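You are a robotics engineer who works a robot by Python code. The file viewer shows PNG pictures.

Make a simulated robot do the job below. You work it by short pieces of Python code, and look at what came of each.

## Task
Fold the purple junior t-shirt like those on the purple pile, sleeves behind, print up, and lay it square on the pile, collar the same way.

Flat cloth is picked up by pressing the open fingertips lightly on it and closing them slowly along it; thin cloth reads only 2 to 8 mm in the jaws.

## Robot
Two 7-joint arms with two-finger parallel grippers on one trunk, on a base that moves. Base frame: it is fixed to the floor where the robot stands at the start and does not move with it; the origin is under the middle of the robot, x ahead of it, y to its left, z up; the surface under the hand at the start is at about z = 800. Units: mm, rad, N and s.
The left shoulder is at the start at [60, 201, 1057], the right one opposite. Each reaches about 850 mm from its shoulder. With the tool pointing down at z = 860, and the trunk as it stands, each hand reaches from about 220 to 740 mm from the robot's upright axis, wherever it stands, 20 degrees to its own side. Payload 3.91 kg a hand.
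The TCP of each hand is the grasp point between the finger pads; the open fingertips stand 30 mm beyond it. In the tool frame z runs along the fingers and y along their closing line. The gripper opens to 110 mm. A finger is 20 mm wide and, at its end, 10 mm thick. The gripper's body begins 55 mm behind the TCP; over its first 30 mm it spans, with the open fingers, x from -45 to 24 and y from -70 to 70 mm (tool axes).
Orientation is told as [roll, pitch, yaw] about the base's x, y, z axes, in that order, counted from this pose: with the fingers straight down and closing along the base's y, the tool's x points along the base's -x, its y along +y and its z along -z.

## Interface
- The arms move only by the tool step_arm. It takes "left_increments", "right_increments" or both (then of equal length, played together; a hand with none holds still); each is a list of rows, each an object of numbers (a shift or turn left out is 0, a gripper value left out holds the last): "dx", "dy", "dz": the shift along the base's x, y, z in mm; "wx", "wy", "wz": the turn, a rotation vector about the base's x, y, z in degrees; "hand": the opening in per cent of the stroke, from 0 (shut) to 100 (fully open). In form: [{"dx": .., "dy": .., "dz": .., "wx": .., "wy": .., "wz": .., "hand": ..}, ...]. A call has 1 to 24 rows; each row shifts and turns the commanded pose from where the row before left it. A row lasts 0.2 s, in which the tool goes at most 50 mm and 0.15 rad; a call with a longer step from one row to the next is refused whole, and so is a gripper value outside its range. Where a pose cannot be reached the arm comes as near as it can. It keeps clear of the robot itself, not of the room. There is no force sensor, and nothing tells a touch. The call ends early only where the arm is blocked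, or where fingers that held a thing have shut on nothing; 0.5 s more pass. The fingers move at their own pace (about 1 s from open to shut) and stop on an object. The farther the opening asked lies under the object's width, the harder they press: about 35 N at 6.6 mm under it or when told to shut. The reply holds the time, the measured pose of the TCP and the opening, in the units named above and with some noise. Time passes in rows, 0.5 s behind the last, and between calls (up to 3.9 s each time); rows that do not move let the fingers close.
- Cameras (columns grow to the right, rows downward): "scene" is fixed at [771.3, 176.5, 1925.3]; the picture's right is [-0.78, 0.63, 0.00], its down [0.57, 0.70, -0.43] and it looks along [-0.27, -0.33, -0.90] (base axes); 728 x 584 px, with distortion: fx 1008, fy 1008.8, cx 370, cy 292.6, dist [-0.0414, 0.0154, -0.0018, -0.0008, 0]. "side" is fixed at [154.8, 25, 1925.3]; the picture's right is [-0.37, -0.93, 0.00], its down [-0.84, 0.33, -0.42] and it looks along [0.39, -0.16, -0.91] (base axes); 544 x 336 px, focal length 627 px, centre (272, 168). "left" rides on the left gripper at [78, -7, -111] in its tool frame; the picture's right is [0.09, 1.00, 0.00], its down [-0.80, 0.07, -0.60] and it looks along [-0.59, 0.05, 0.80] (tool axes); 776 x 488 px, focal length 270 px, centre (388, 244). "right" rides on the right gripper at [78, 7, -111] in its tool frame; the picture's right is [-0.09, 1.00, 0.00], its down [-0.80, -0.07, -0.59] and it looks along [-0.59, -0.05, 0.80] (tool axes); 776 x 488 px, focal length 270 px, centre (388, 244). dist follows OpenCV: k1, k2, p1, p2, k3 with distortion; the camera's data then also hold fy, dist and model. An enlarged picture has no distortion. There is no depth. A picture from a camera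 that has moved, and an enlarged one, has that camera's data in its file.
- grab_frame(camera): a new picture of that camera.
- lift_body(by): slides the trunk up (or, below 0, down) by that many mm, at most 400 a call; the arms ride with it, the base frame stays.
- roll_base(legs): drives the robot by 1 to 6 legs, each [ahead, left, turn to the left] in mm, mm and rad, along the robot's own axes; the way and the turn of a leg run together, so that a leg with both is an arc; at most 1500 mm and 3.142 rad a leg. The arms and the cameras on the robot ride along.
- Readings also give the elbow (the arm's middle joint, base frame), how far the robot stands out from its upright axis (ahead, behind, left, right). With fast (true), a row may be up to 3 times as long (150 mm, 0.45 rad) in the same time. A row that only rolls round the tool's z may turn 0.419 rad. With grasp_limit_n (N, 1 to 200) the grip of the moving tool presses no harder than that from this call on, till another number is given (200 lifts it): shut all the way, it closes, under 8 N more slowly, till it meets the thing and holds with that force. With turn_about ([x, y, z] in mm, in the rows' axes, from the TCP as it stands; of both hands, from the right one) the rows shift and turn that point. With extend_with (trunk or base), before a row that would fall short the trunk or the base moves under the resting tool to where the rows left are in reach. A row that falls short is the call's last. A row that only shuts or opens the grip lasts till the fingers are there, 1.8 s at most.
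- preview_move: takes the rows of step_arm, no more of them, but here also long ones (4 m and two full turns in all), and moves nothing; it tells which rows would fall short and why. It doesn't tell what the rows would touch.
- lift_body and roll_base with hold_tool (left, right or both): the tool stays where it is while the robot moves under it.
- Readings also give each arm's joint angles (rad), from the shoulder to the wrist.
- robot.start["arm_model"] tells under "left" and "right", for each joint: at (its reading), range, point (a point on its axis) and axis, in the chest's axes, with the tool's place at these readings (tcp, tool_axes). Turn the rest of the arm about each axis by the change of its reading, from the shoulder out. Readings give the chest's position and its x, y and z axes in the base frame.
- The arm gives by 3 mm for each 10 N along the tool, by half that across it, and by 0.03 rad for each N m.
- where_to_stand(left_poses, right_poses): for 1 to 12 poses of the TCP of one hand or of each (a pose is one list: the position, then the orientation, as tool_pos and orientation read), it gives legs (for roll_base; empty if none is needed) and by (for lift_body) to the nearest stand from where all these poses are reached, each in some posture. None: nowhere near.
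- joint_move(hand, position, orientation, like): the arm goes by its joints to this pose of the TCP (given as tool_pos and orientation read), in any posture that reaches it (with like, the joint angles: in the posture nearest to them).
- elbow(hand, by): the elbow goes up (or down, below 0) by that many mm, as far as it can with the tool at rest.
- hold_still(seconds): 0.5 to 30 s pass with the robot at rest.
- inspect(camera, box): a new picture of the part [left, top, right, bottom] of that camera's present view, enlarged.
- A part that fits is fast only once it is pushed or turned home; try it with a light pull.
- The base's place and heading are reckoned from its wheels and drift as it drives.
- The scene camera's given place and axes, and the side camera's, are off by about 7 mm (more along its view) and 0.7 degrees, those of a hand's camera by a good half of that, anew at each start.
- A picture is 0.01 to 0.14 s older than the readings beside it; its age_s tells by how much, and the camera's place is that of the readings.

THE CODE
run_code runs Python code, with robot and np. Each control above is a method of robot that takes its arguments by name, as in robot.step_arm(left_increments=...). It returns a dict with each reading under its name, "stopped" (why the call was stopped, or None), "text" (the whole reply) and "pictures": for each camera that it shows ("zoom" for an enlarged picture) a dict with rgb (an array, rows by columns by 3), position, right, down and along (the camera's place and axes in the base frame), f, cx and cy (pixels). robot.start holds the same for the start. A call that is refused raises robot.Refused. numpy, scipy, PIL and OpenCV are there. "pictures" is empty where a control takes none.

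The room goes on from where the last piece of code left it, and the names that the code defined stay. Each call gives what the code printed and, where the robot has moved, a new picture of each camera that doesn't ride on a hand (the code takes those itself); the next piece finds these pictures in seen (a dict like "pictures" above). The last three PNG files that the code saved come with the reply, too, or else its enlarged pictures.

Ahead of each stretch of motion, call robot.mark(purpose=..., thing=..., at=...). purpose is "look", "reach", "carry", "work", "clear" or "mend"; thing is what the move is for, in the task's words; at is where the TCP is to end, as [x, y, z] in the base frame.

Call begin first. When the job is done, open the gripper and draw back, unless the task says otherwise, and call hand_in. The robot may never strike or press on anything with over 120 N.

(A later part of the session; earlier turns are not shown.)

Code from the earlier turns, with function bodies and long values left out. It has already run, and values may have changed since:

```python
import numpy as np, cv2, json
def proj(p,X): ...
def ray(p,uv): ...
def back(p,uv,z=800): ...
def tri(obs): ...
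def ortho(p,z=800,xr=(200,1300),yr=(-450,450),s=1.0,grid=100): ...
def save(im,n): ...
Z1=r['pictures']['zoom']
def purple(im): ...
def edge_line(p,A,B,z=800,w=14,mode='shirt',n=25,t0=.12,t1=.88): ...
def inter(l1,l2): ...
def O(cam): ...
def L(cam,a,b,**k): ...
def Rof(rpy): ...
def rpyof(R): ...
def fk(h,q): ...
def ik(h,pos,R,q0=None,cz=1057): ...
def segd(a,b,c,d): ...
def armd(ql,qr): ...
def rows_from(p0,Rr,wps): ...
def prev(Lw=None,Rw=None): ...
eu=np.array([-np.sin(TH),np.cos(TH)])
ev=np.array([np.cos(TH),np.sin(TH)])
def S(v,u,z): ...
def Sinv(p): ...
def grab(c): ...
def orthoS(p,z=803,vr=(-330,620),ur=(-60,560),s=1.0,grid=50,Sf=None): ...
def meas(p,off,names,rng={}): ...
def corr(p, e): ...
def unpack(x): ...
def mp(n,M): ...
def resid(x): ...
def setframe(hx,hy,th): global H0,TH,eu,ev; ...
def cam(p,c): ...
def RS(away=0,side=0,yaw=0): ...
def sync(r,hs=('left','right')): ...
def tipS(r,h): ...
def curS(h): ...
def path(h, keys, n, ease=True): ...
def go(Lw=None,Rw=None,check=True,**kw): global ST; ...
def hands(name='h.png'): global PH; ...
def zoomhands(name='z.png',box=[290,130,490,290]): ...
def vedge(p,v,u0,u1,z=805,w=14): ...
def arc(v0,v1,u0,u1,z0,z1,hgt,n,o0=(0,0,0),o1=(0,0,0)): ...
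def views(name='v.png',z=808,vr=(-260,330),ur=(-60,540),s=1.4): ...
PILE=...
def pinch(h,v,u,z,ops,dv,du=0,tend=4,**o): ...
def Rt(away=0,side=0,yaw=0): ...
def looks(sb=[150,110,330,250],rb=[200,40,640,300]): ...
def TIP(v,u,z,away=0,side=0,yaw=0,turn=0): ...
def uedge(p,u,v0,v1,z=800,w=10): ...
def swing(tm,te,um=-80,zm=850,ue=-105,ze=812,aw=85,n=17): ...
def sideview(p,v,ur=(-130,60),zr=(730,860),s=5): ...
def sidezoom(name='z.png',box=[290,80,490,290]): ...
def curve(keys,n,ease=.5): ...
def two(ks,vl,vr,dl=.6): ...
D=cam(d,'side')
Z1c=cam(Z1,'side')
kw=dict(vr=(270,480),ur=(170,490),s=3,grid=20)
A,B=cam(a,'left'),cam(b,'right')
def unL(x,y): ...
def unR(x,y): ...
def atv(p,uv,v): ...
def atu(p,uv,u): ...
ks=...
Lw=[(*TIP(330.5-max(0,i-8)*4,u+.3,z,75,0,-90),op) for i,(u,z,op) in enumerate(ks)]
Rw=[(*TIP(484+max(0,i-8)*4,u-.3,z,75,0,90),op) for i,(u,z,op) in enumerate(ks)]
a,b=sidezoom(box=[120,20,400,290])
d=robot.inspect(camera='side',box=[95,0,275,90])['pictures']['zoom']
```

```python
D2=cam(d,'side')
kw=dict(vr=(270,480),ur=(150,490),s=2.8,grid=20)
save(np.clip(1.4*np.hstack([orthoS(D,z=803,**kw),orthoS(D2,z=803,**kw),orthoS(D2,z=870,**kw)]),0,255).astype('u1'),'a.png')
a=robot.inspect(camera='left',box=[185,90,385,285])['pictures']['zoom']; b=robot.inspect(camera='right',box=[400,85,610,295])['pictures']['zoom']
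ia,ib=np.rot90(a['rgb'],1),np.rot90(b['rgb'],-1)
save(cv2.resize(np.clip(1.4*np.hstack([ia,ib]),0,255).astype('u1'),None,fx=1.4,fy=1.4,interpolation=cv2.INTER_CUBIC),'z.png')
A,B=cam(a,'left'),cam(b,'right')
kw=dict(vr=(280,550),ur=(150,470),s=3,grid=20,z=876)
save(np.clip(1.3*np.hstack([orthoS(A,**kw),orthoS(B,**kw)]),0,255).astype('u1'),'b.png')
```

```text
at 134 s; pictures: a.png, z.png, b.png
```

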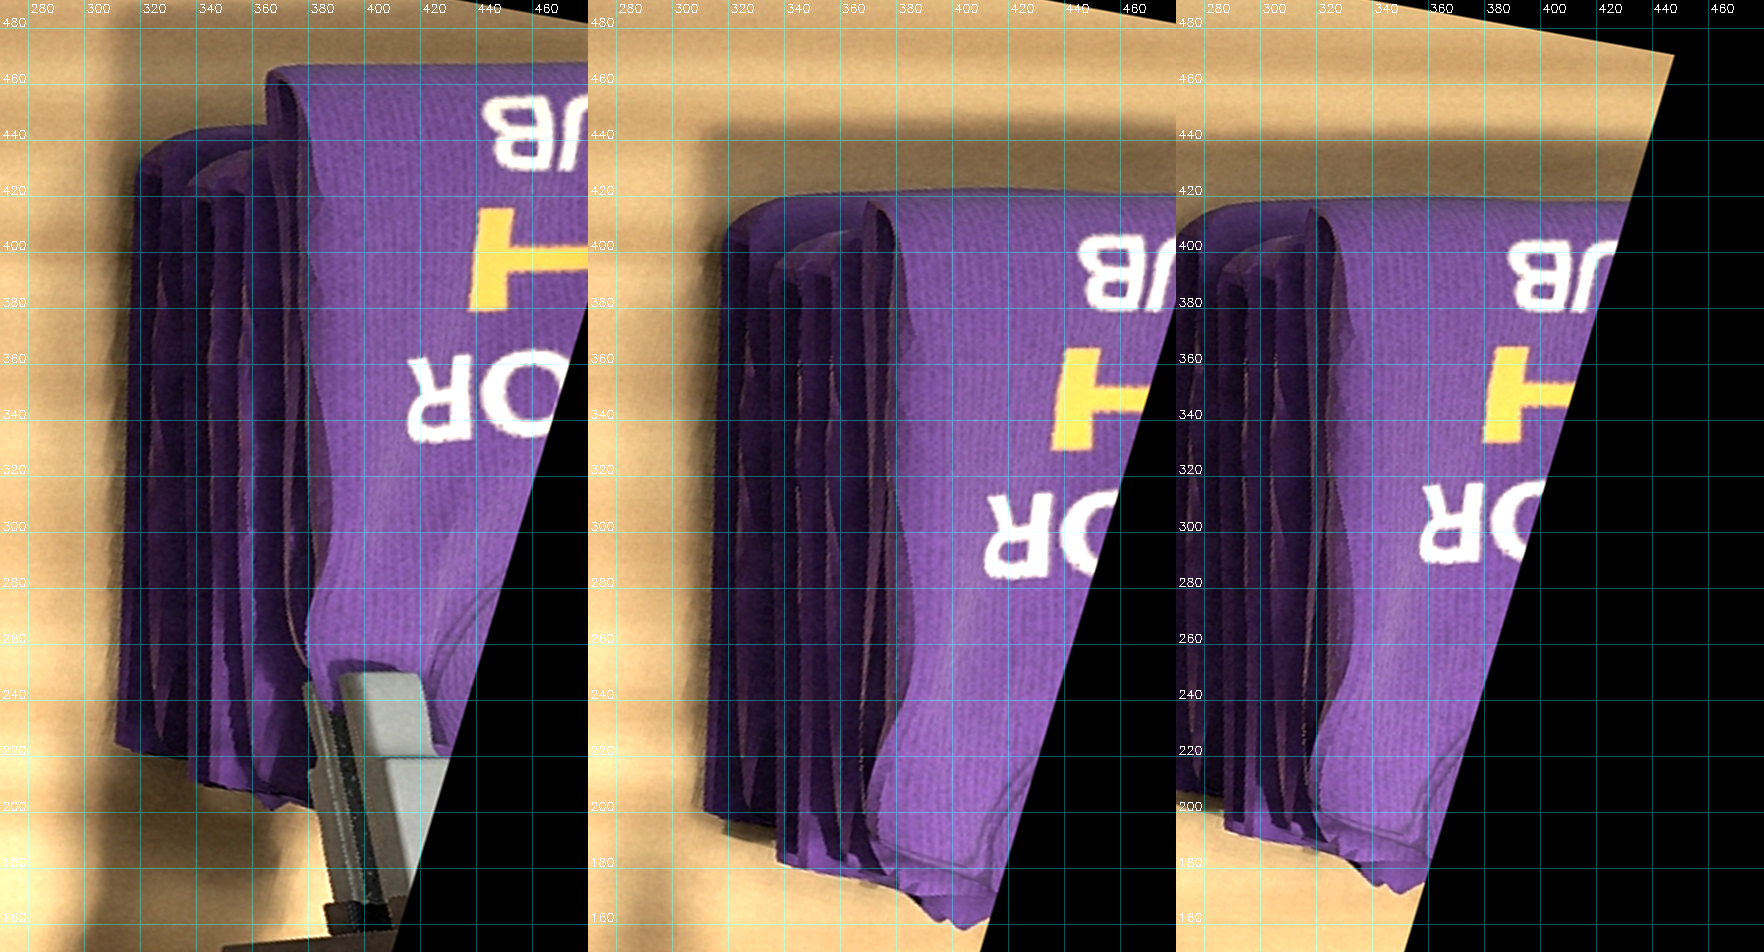

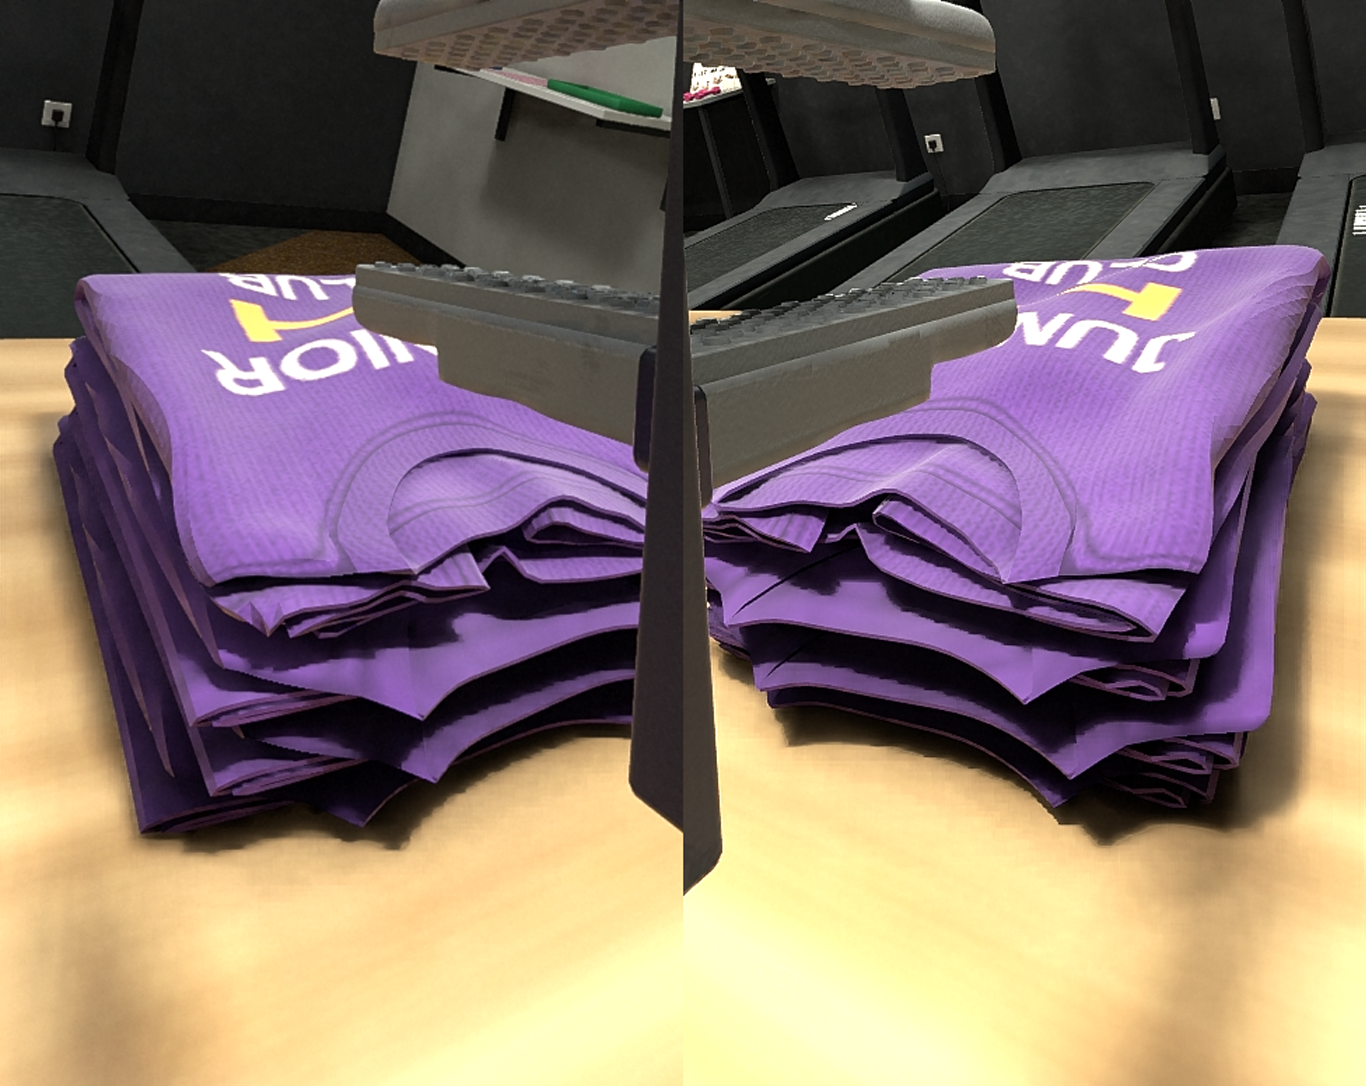

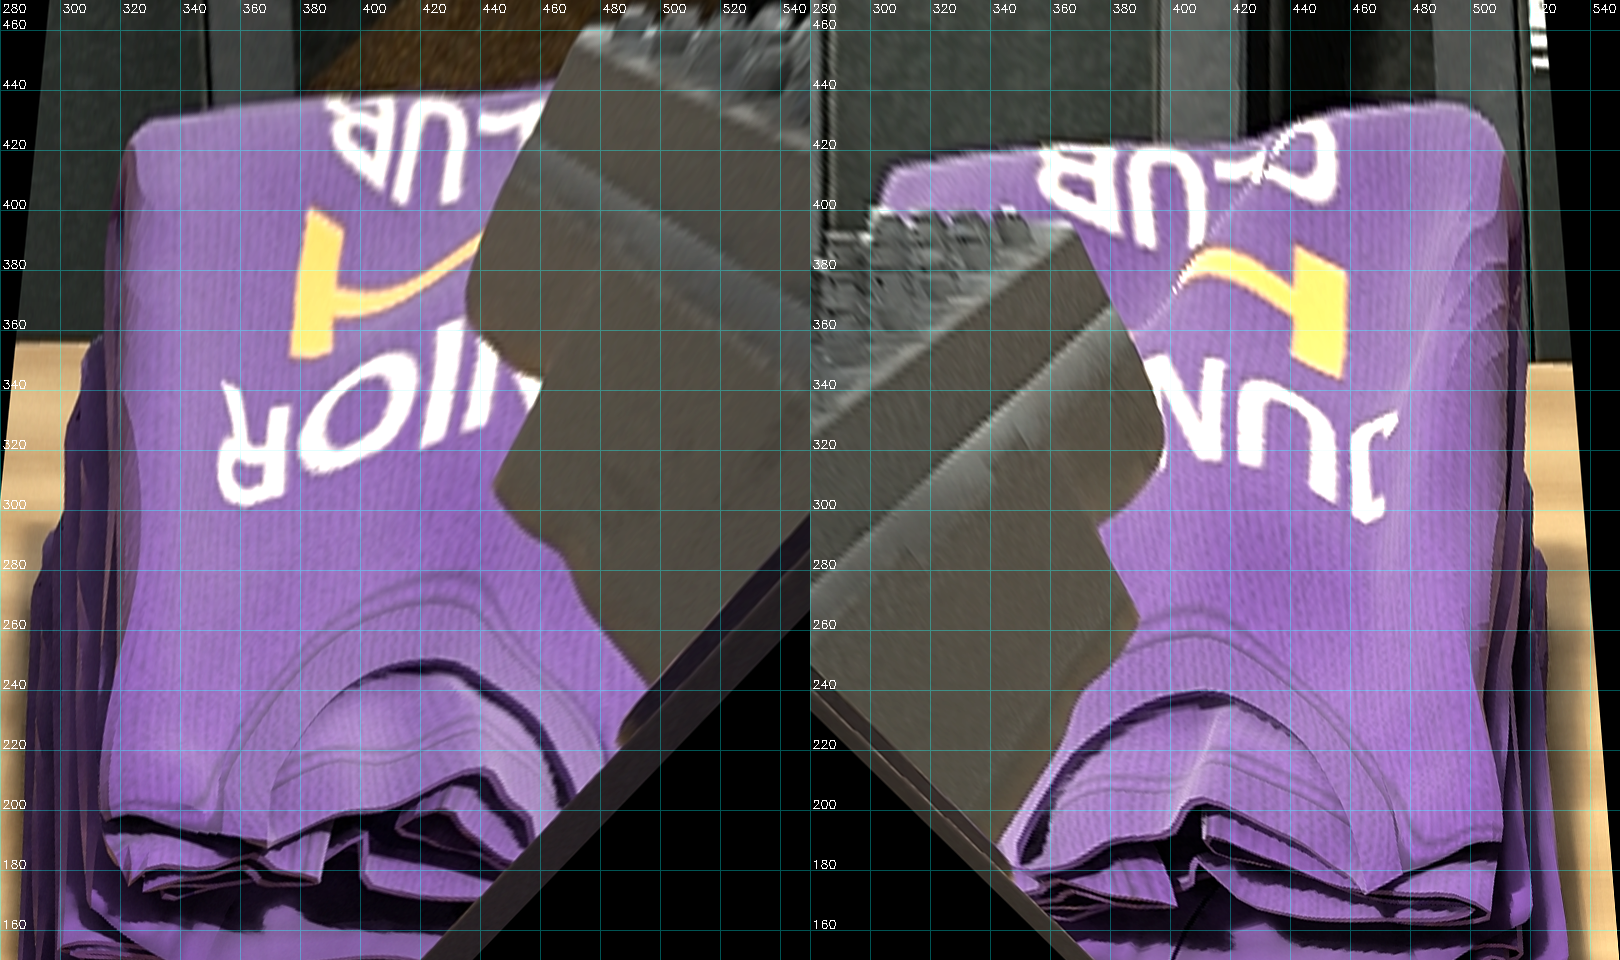

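```python
w=ia.shape[1]
def unL(x,y): x/=1.4;y/=1.4; return (a['rgb'].shape[1]-1-y,x)
def unR(x,y): x=x/1.4-w;y/=1.4; return (y,b['rgb'].shape[0]-1-x)
for n,o_ in dict(pileTopNeckL=[(A,unL(420,718)),(B,unR(727,620))],pile2NeckL=[(A,unL(436,780)),(B,unR(760,690))],myNeckL=[(A,unL(416,571)),(B,unR(715,503))],myNeckline=[(A,unL(475,449)),(B,unR(925,436))],myHemL=[(A,unL(270,634)),(D2,(436,44))],myFoldL=[(A,unL(78,290)),(D2,(115,123))],myBarL=[(A,unL(250,344)),(D2,(214,31))]).items():
    X,res=tri(o_); print(n,np.round(Sinv(X),1),res)
for n,uv,z in (('pileTopNeckR',(1028,706),849),('pileTopShoulderR',(1218,655),848),('myNeckR',(1005,583),869),('myShoulderR',(1202,571),872),('myHemR',(1152,642),862),('myFoldR',(1326,275),874)):
    print(n,np.round(Sinv(back(B,unR(*uv),z)),1))
print('pileTopNeckL from right cam',np.round(Sinv(back(B,unR(727,620),849)),1),'myNeckL',np.round(Sinv(back(B,unR(715,503),869)),1))
print('before',[np.round(Sinv(back(PILE[0],uv,849)),1) for uv in((500,87),(133,135))])
```

```text
pileTopNeckL [364.2 162.8 849.4] [1.8 1.8]
pile2NeckL [373.5 161.2 828.3] [2.6 2.6]
myNeckL [360.4 173.8 884.6] [2.1 2.1]
myNeckline [411.4 228.1 885.1] [2.9 2.9]
myHemL [328.4 187.5 864.8] [1.6 1.6]
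myFoldL [320.2 414.6 873. ] [1.2 1.2]
myBarL [368.7 333.5 881.7] [0.7 0.7]
pileTopNeckR [470.7 162.1 849. ]
pileTopShoulderR [509.6 195.2 848. ]
myNeckR [460.3 180.3 869. ]
myShoulderR [509.3 195.7 872. ]
myHemR [499.6 178.9 862. ]
myFoldR [514.8 399.1 874. ]
pileTopNeckL from right cam [365.2 160.7 849. ] myNeckL [339.2 189.6 869. ]
before [array([365.7, 198.4, 849. ]), array([473.7, 203. , 849. ])]
at 134 s; pictures: none, as the robot has not moved
```

```python
for n,p0,p1,z in(('top hem corner',(404,91),(443,80),844),('bottom hem corner',(396.5,127),(429,119),803),('top fold corner',(114,144),(155,135),850)):
    print(n,np.round(Sinv(back(D2,p1,z))-Sinv(back(D,p0,z)),1))
Lw=path('left',[(1,*TIP(295,60,1035,75,0,-90),110)],7); Rw=path('right',[(1,*TIP(520,60,1035,75,0,90),110)],7)
robot.mark(purpose='clear',thing='folded t-shirt on the purple pile',at=Lw[-1][0].tolist())
r=go(Lw,Rw)
a=robot.inspect(camera='left',box=[185,80,385,275])['pictures']['zoom']; b=robot.inspect(camera='right',box=[400,80,600,275])['pictures']['zoom']
save(cv2.resize(np.clip(1.3*np.hstack([np.rot90(a['rgb'],1),np.rot90(b['rgb'],-1)]),0,255).astype('u1'),None,fx=1.3,fy=1.3,interpolation=cv2.INTER_CUBIC),'z.png')
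d=robot.inspect(camera='side',box=[95,0,275,90])['pictures']['zoom']; save(cv2.resize(np.clip(d['rgb']*1.3,0,255).astype('u1'),None,fx=2,fy=2,interpolation=cv2.INTER_CUBIC),'c.png')
```

```text
top hem corner [  1.2 -28.7   0. ]
bottom hem corner [ -0.  -24.3   0. ]
top fold corner [ -0.8 -28.5   0. ]
PREVIEW left hand would fall short: row 6, 7 (row 6: joint 4 at its end (1 is at the shoulder); short by 13.0 mm and 0.0 rad; the last pose is in reach with the trunk moved by -50.0 mm; with extend_with the robot looks for a place from which the rows are in reach)
right hand would fall short: row 6, 7 (row 6: joint 4 at its end (1 is at the shoulder); short by 12.0 mm and 0.0 rad; the last pose is in reach with the trunk moved by -50.0 mm; with extend_with the robot looks for a place from which the rows are in reach)
Traceback (most recent call last):
  File "code59", line 6, in <module>
    r=go(Lw,Rw)
  File "code13", line 35, in go
    if 'every row is in reach' not in t: print('PREVIEW',t); raise RuntimeError('preview')
                                                             ^^^^^^^^^^^^^^^^^^^^^^^^^^^^^
RuntimeError: preview
at 134 s; pictures: scene, side
```

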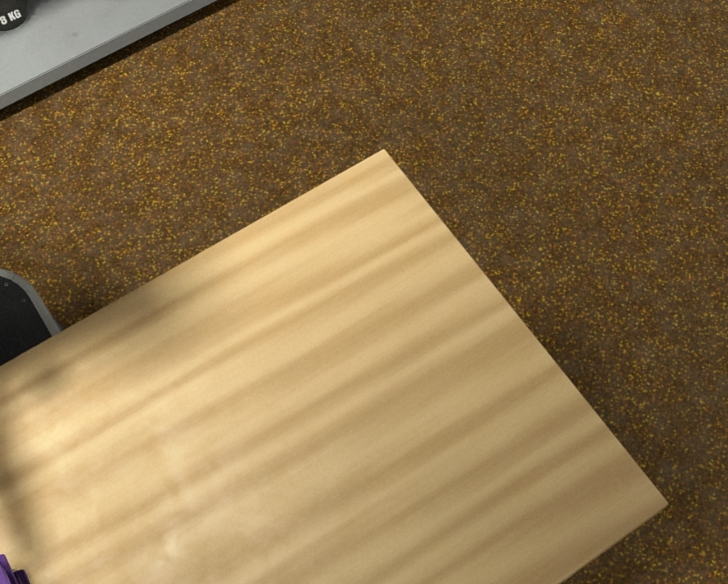

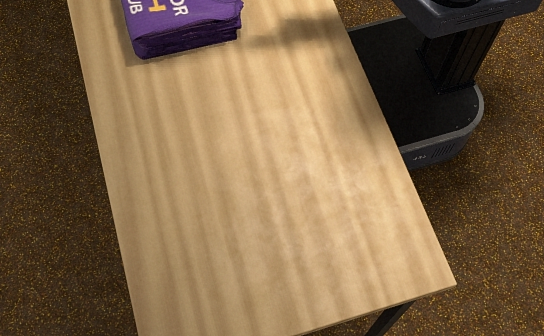

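```python
Lw=path('left',[(1,*TIP(300,112,1075,70,0,-90),110)],7); Rw=path('right',[(1,*TIP(516,112,1075,70,0,90),110)],7)
robot.mark(purpose='clear',thing='folded t-shirt on the purple pile',at=Lw[-1][0].tolist())
r=go(Lw,Rw)
a=robot.inspect(camera='left',box=[140,80,360,285])['pictures']['zoom']; b=robot.inspect(camera='right',box=[425,80,645,285])['pictures']['zoom']
save(cv2.resize(np.clip(1.3*np.hstack([np.rot90(a['rgb'],1),np.rot90(b['rgb'],-1)]),0,255).astype('u1'),None,fx=1.3,fy=1.3,interpolation=cv2.INTER_CUBIC),'z.png')
d=robot.inspect(camera='side',box=[95,0,275,90])['pictures']['zoom']; save(cv2.resize(np.clip(d['rgb']*1.3,0,255).astype('u1'),None,fx=2,fy=2,interpolation=cv2.INTER_CUBIC),'c.png')
kw=dict(vr=(280,550),ur=(130,460),s=2.6,grid=20,z=880)
save(np.clip(1.3*np.hstack([orthoS(cam(a,'left'),**kw),orthoS(cam(b,'right'),**kw)]),0,255).astype('u1'),'b.png')
```

```text
t 135.7 stopped None {"left joints allow a turn about the tool's z of": [0.524, -5.411], "right joints allow a turn about the tool's z of": [2.094, -4.712]} | l tip [ 301.8  113.4 1075.5] cmd [ 300.  112. 1075.] open 109.6 | r tip [ 515.9  112.1 1075.2] cmd [ 516.  112. 1075.] open 110.0
at 136 s; pictures: scene, side, z.png, c.png, b.png
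```

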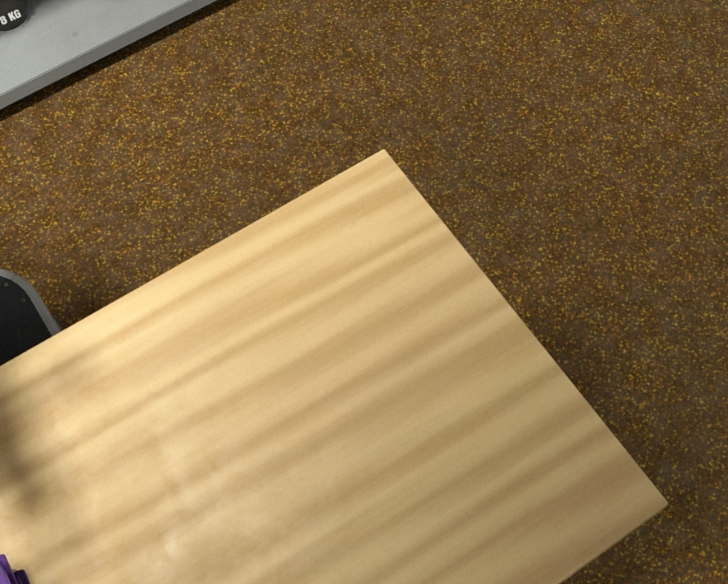

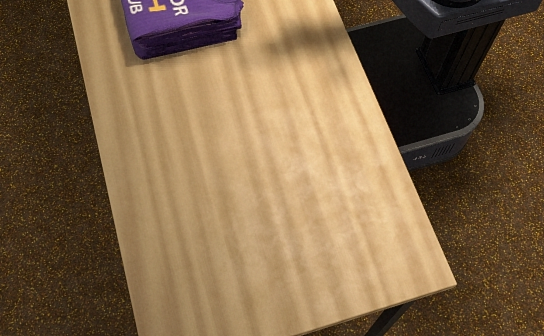

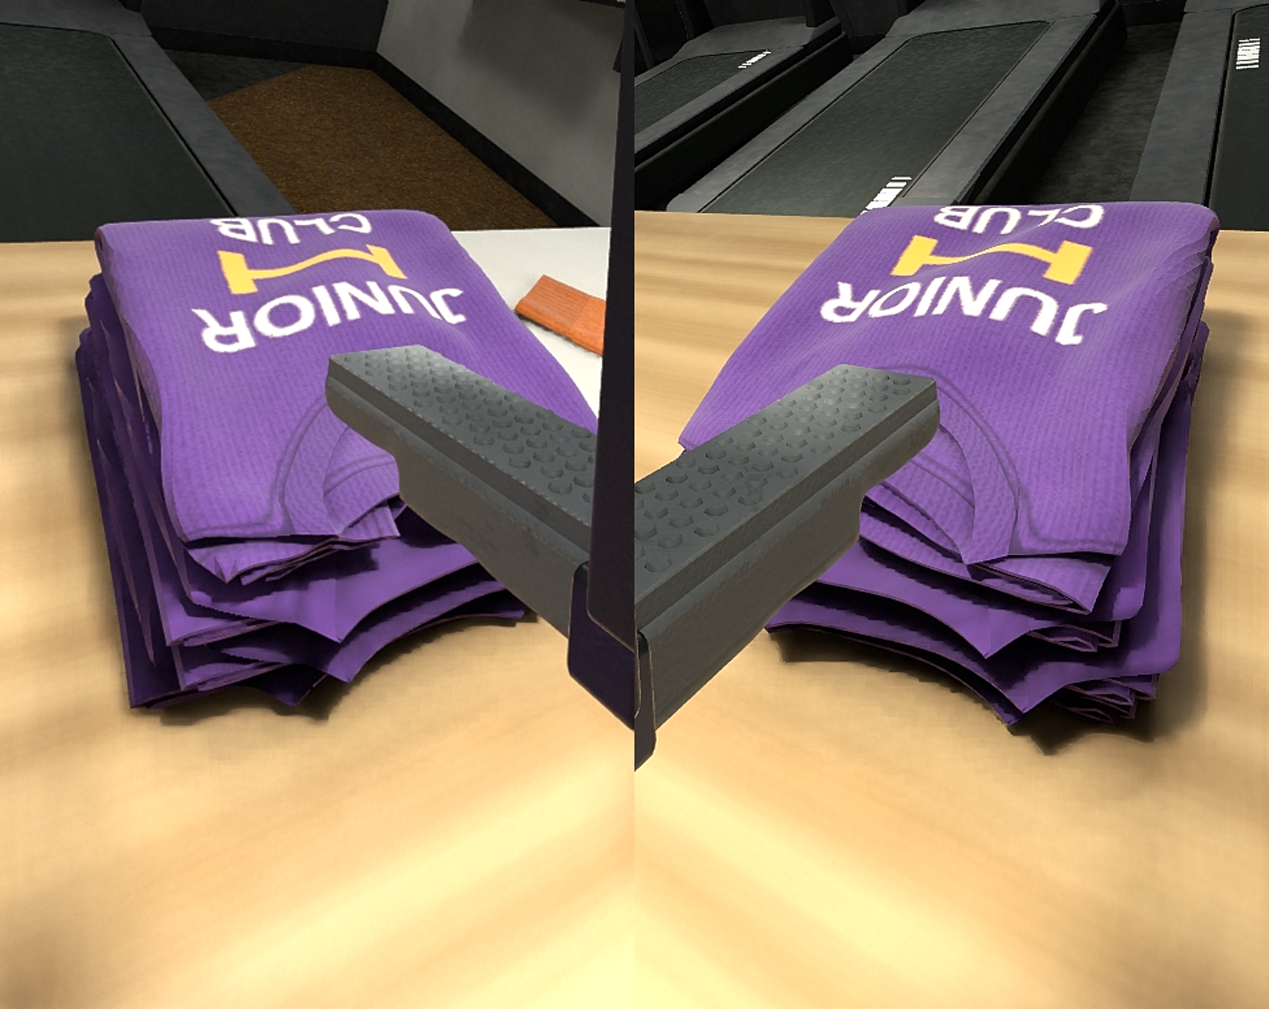

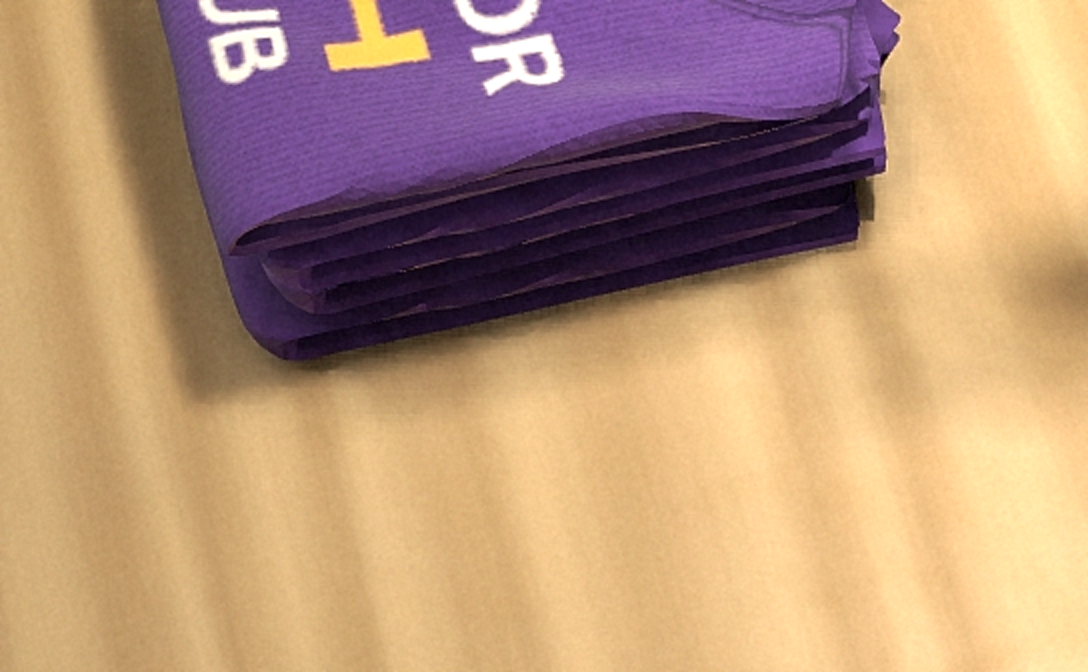

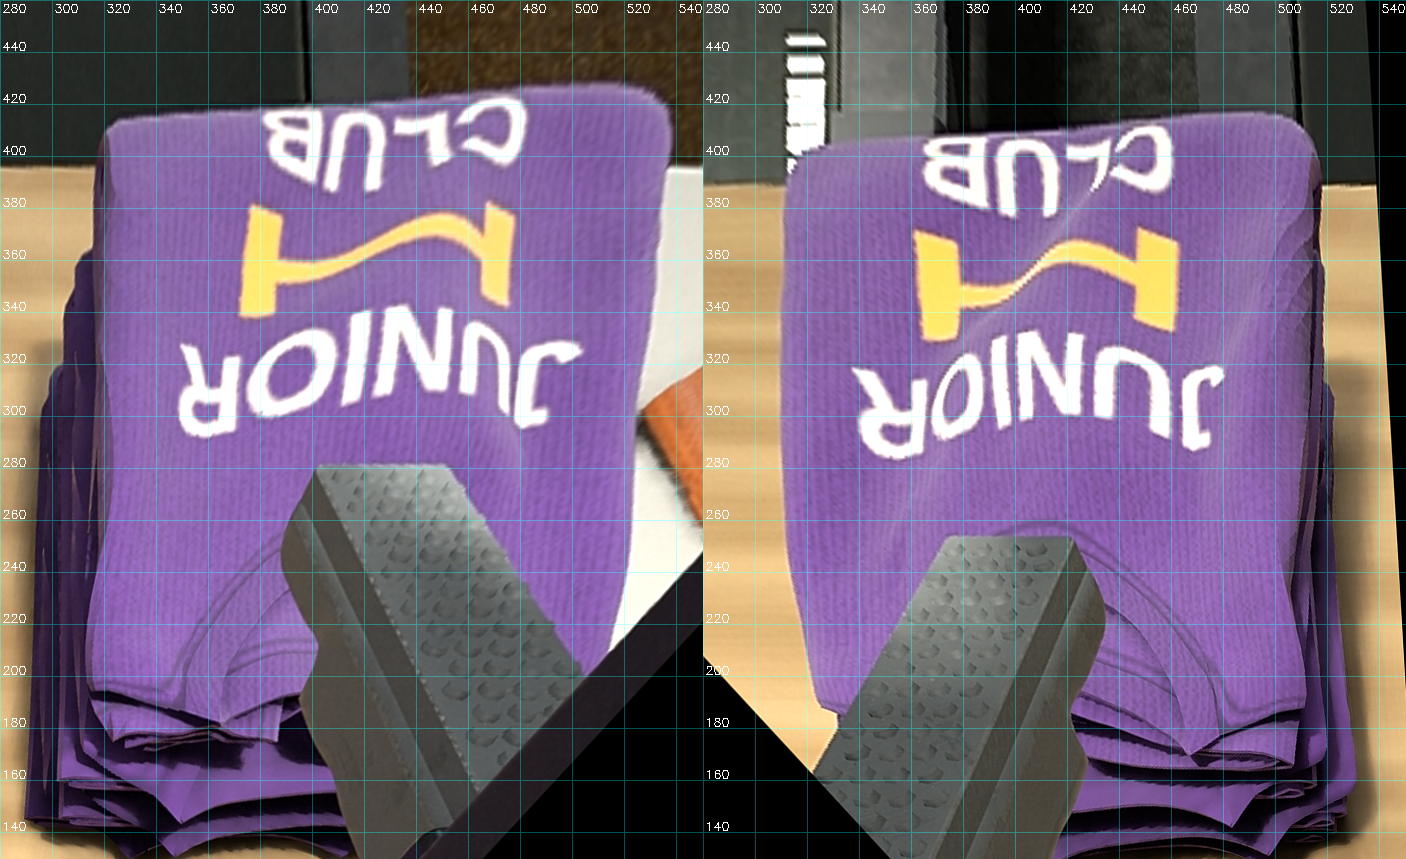

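```python
A,B=cam(a,'left'),cam(b,'right')
def o2(p,v,u): return (p,proj(p,S(v,u,880))[0])
for n,l,r_ in(('bar middle',(448,372),(421,363)),('left plate',(372.5,338),(366.5,329)),('right plate',(475,342),(461,333)),('N top',(437,342),(410,332)),('R foot',(349,326),(337,318))):
    X,res=tri([o2(A,*l),o2(B,*r_)]); print(n,np.round(Sinv(X),1),res)
```

```text
bar middle [431.1 341.4 895.7] [2.2 2.2]
left plate [368.5 327.2 884.1] [2.4 2.4]
right plate [464.3 325.3 887.9] [2.4 2.4]
N top [420.6 312.8 895.8] [2.5 2.5]
R foot [343.7 310.3 888. ] [2.2 2.2]
at 136 s; pictures: none, as the robot has not moved
```

Request:
hand_in()

```text
Handed in.
```

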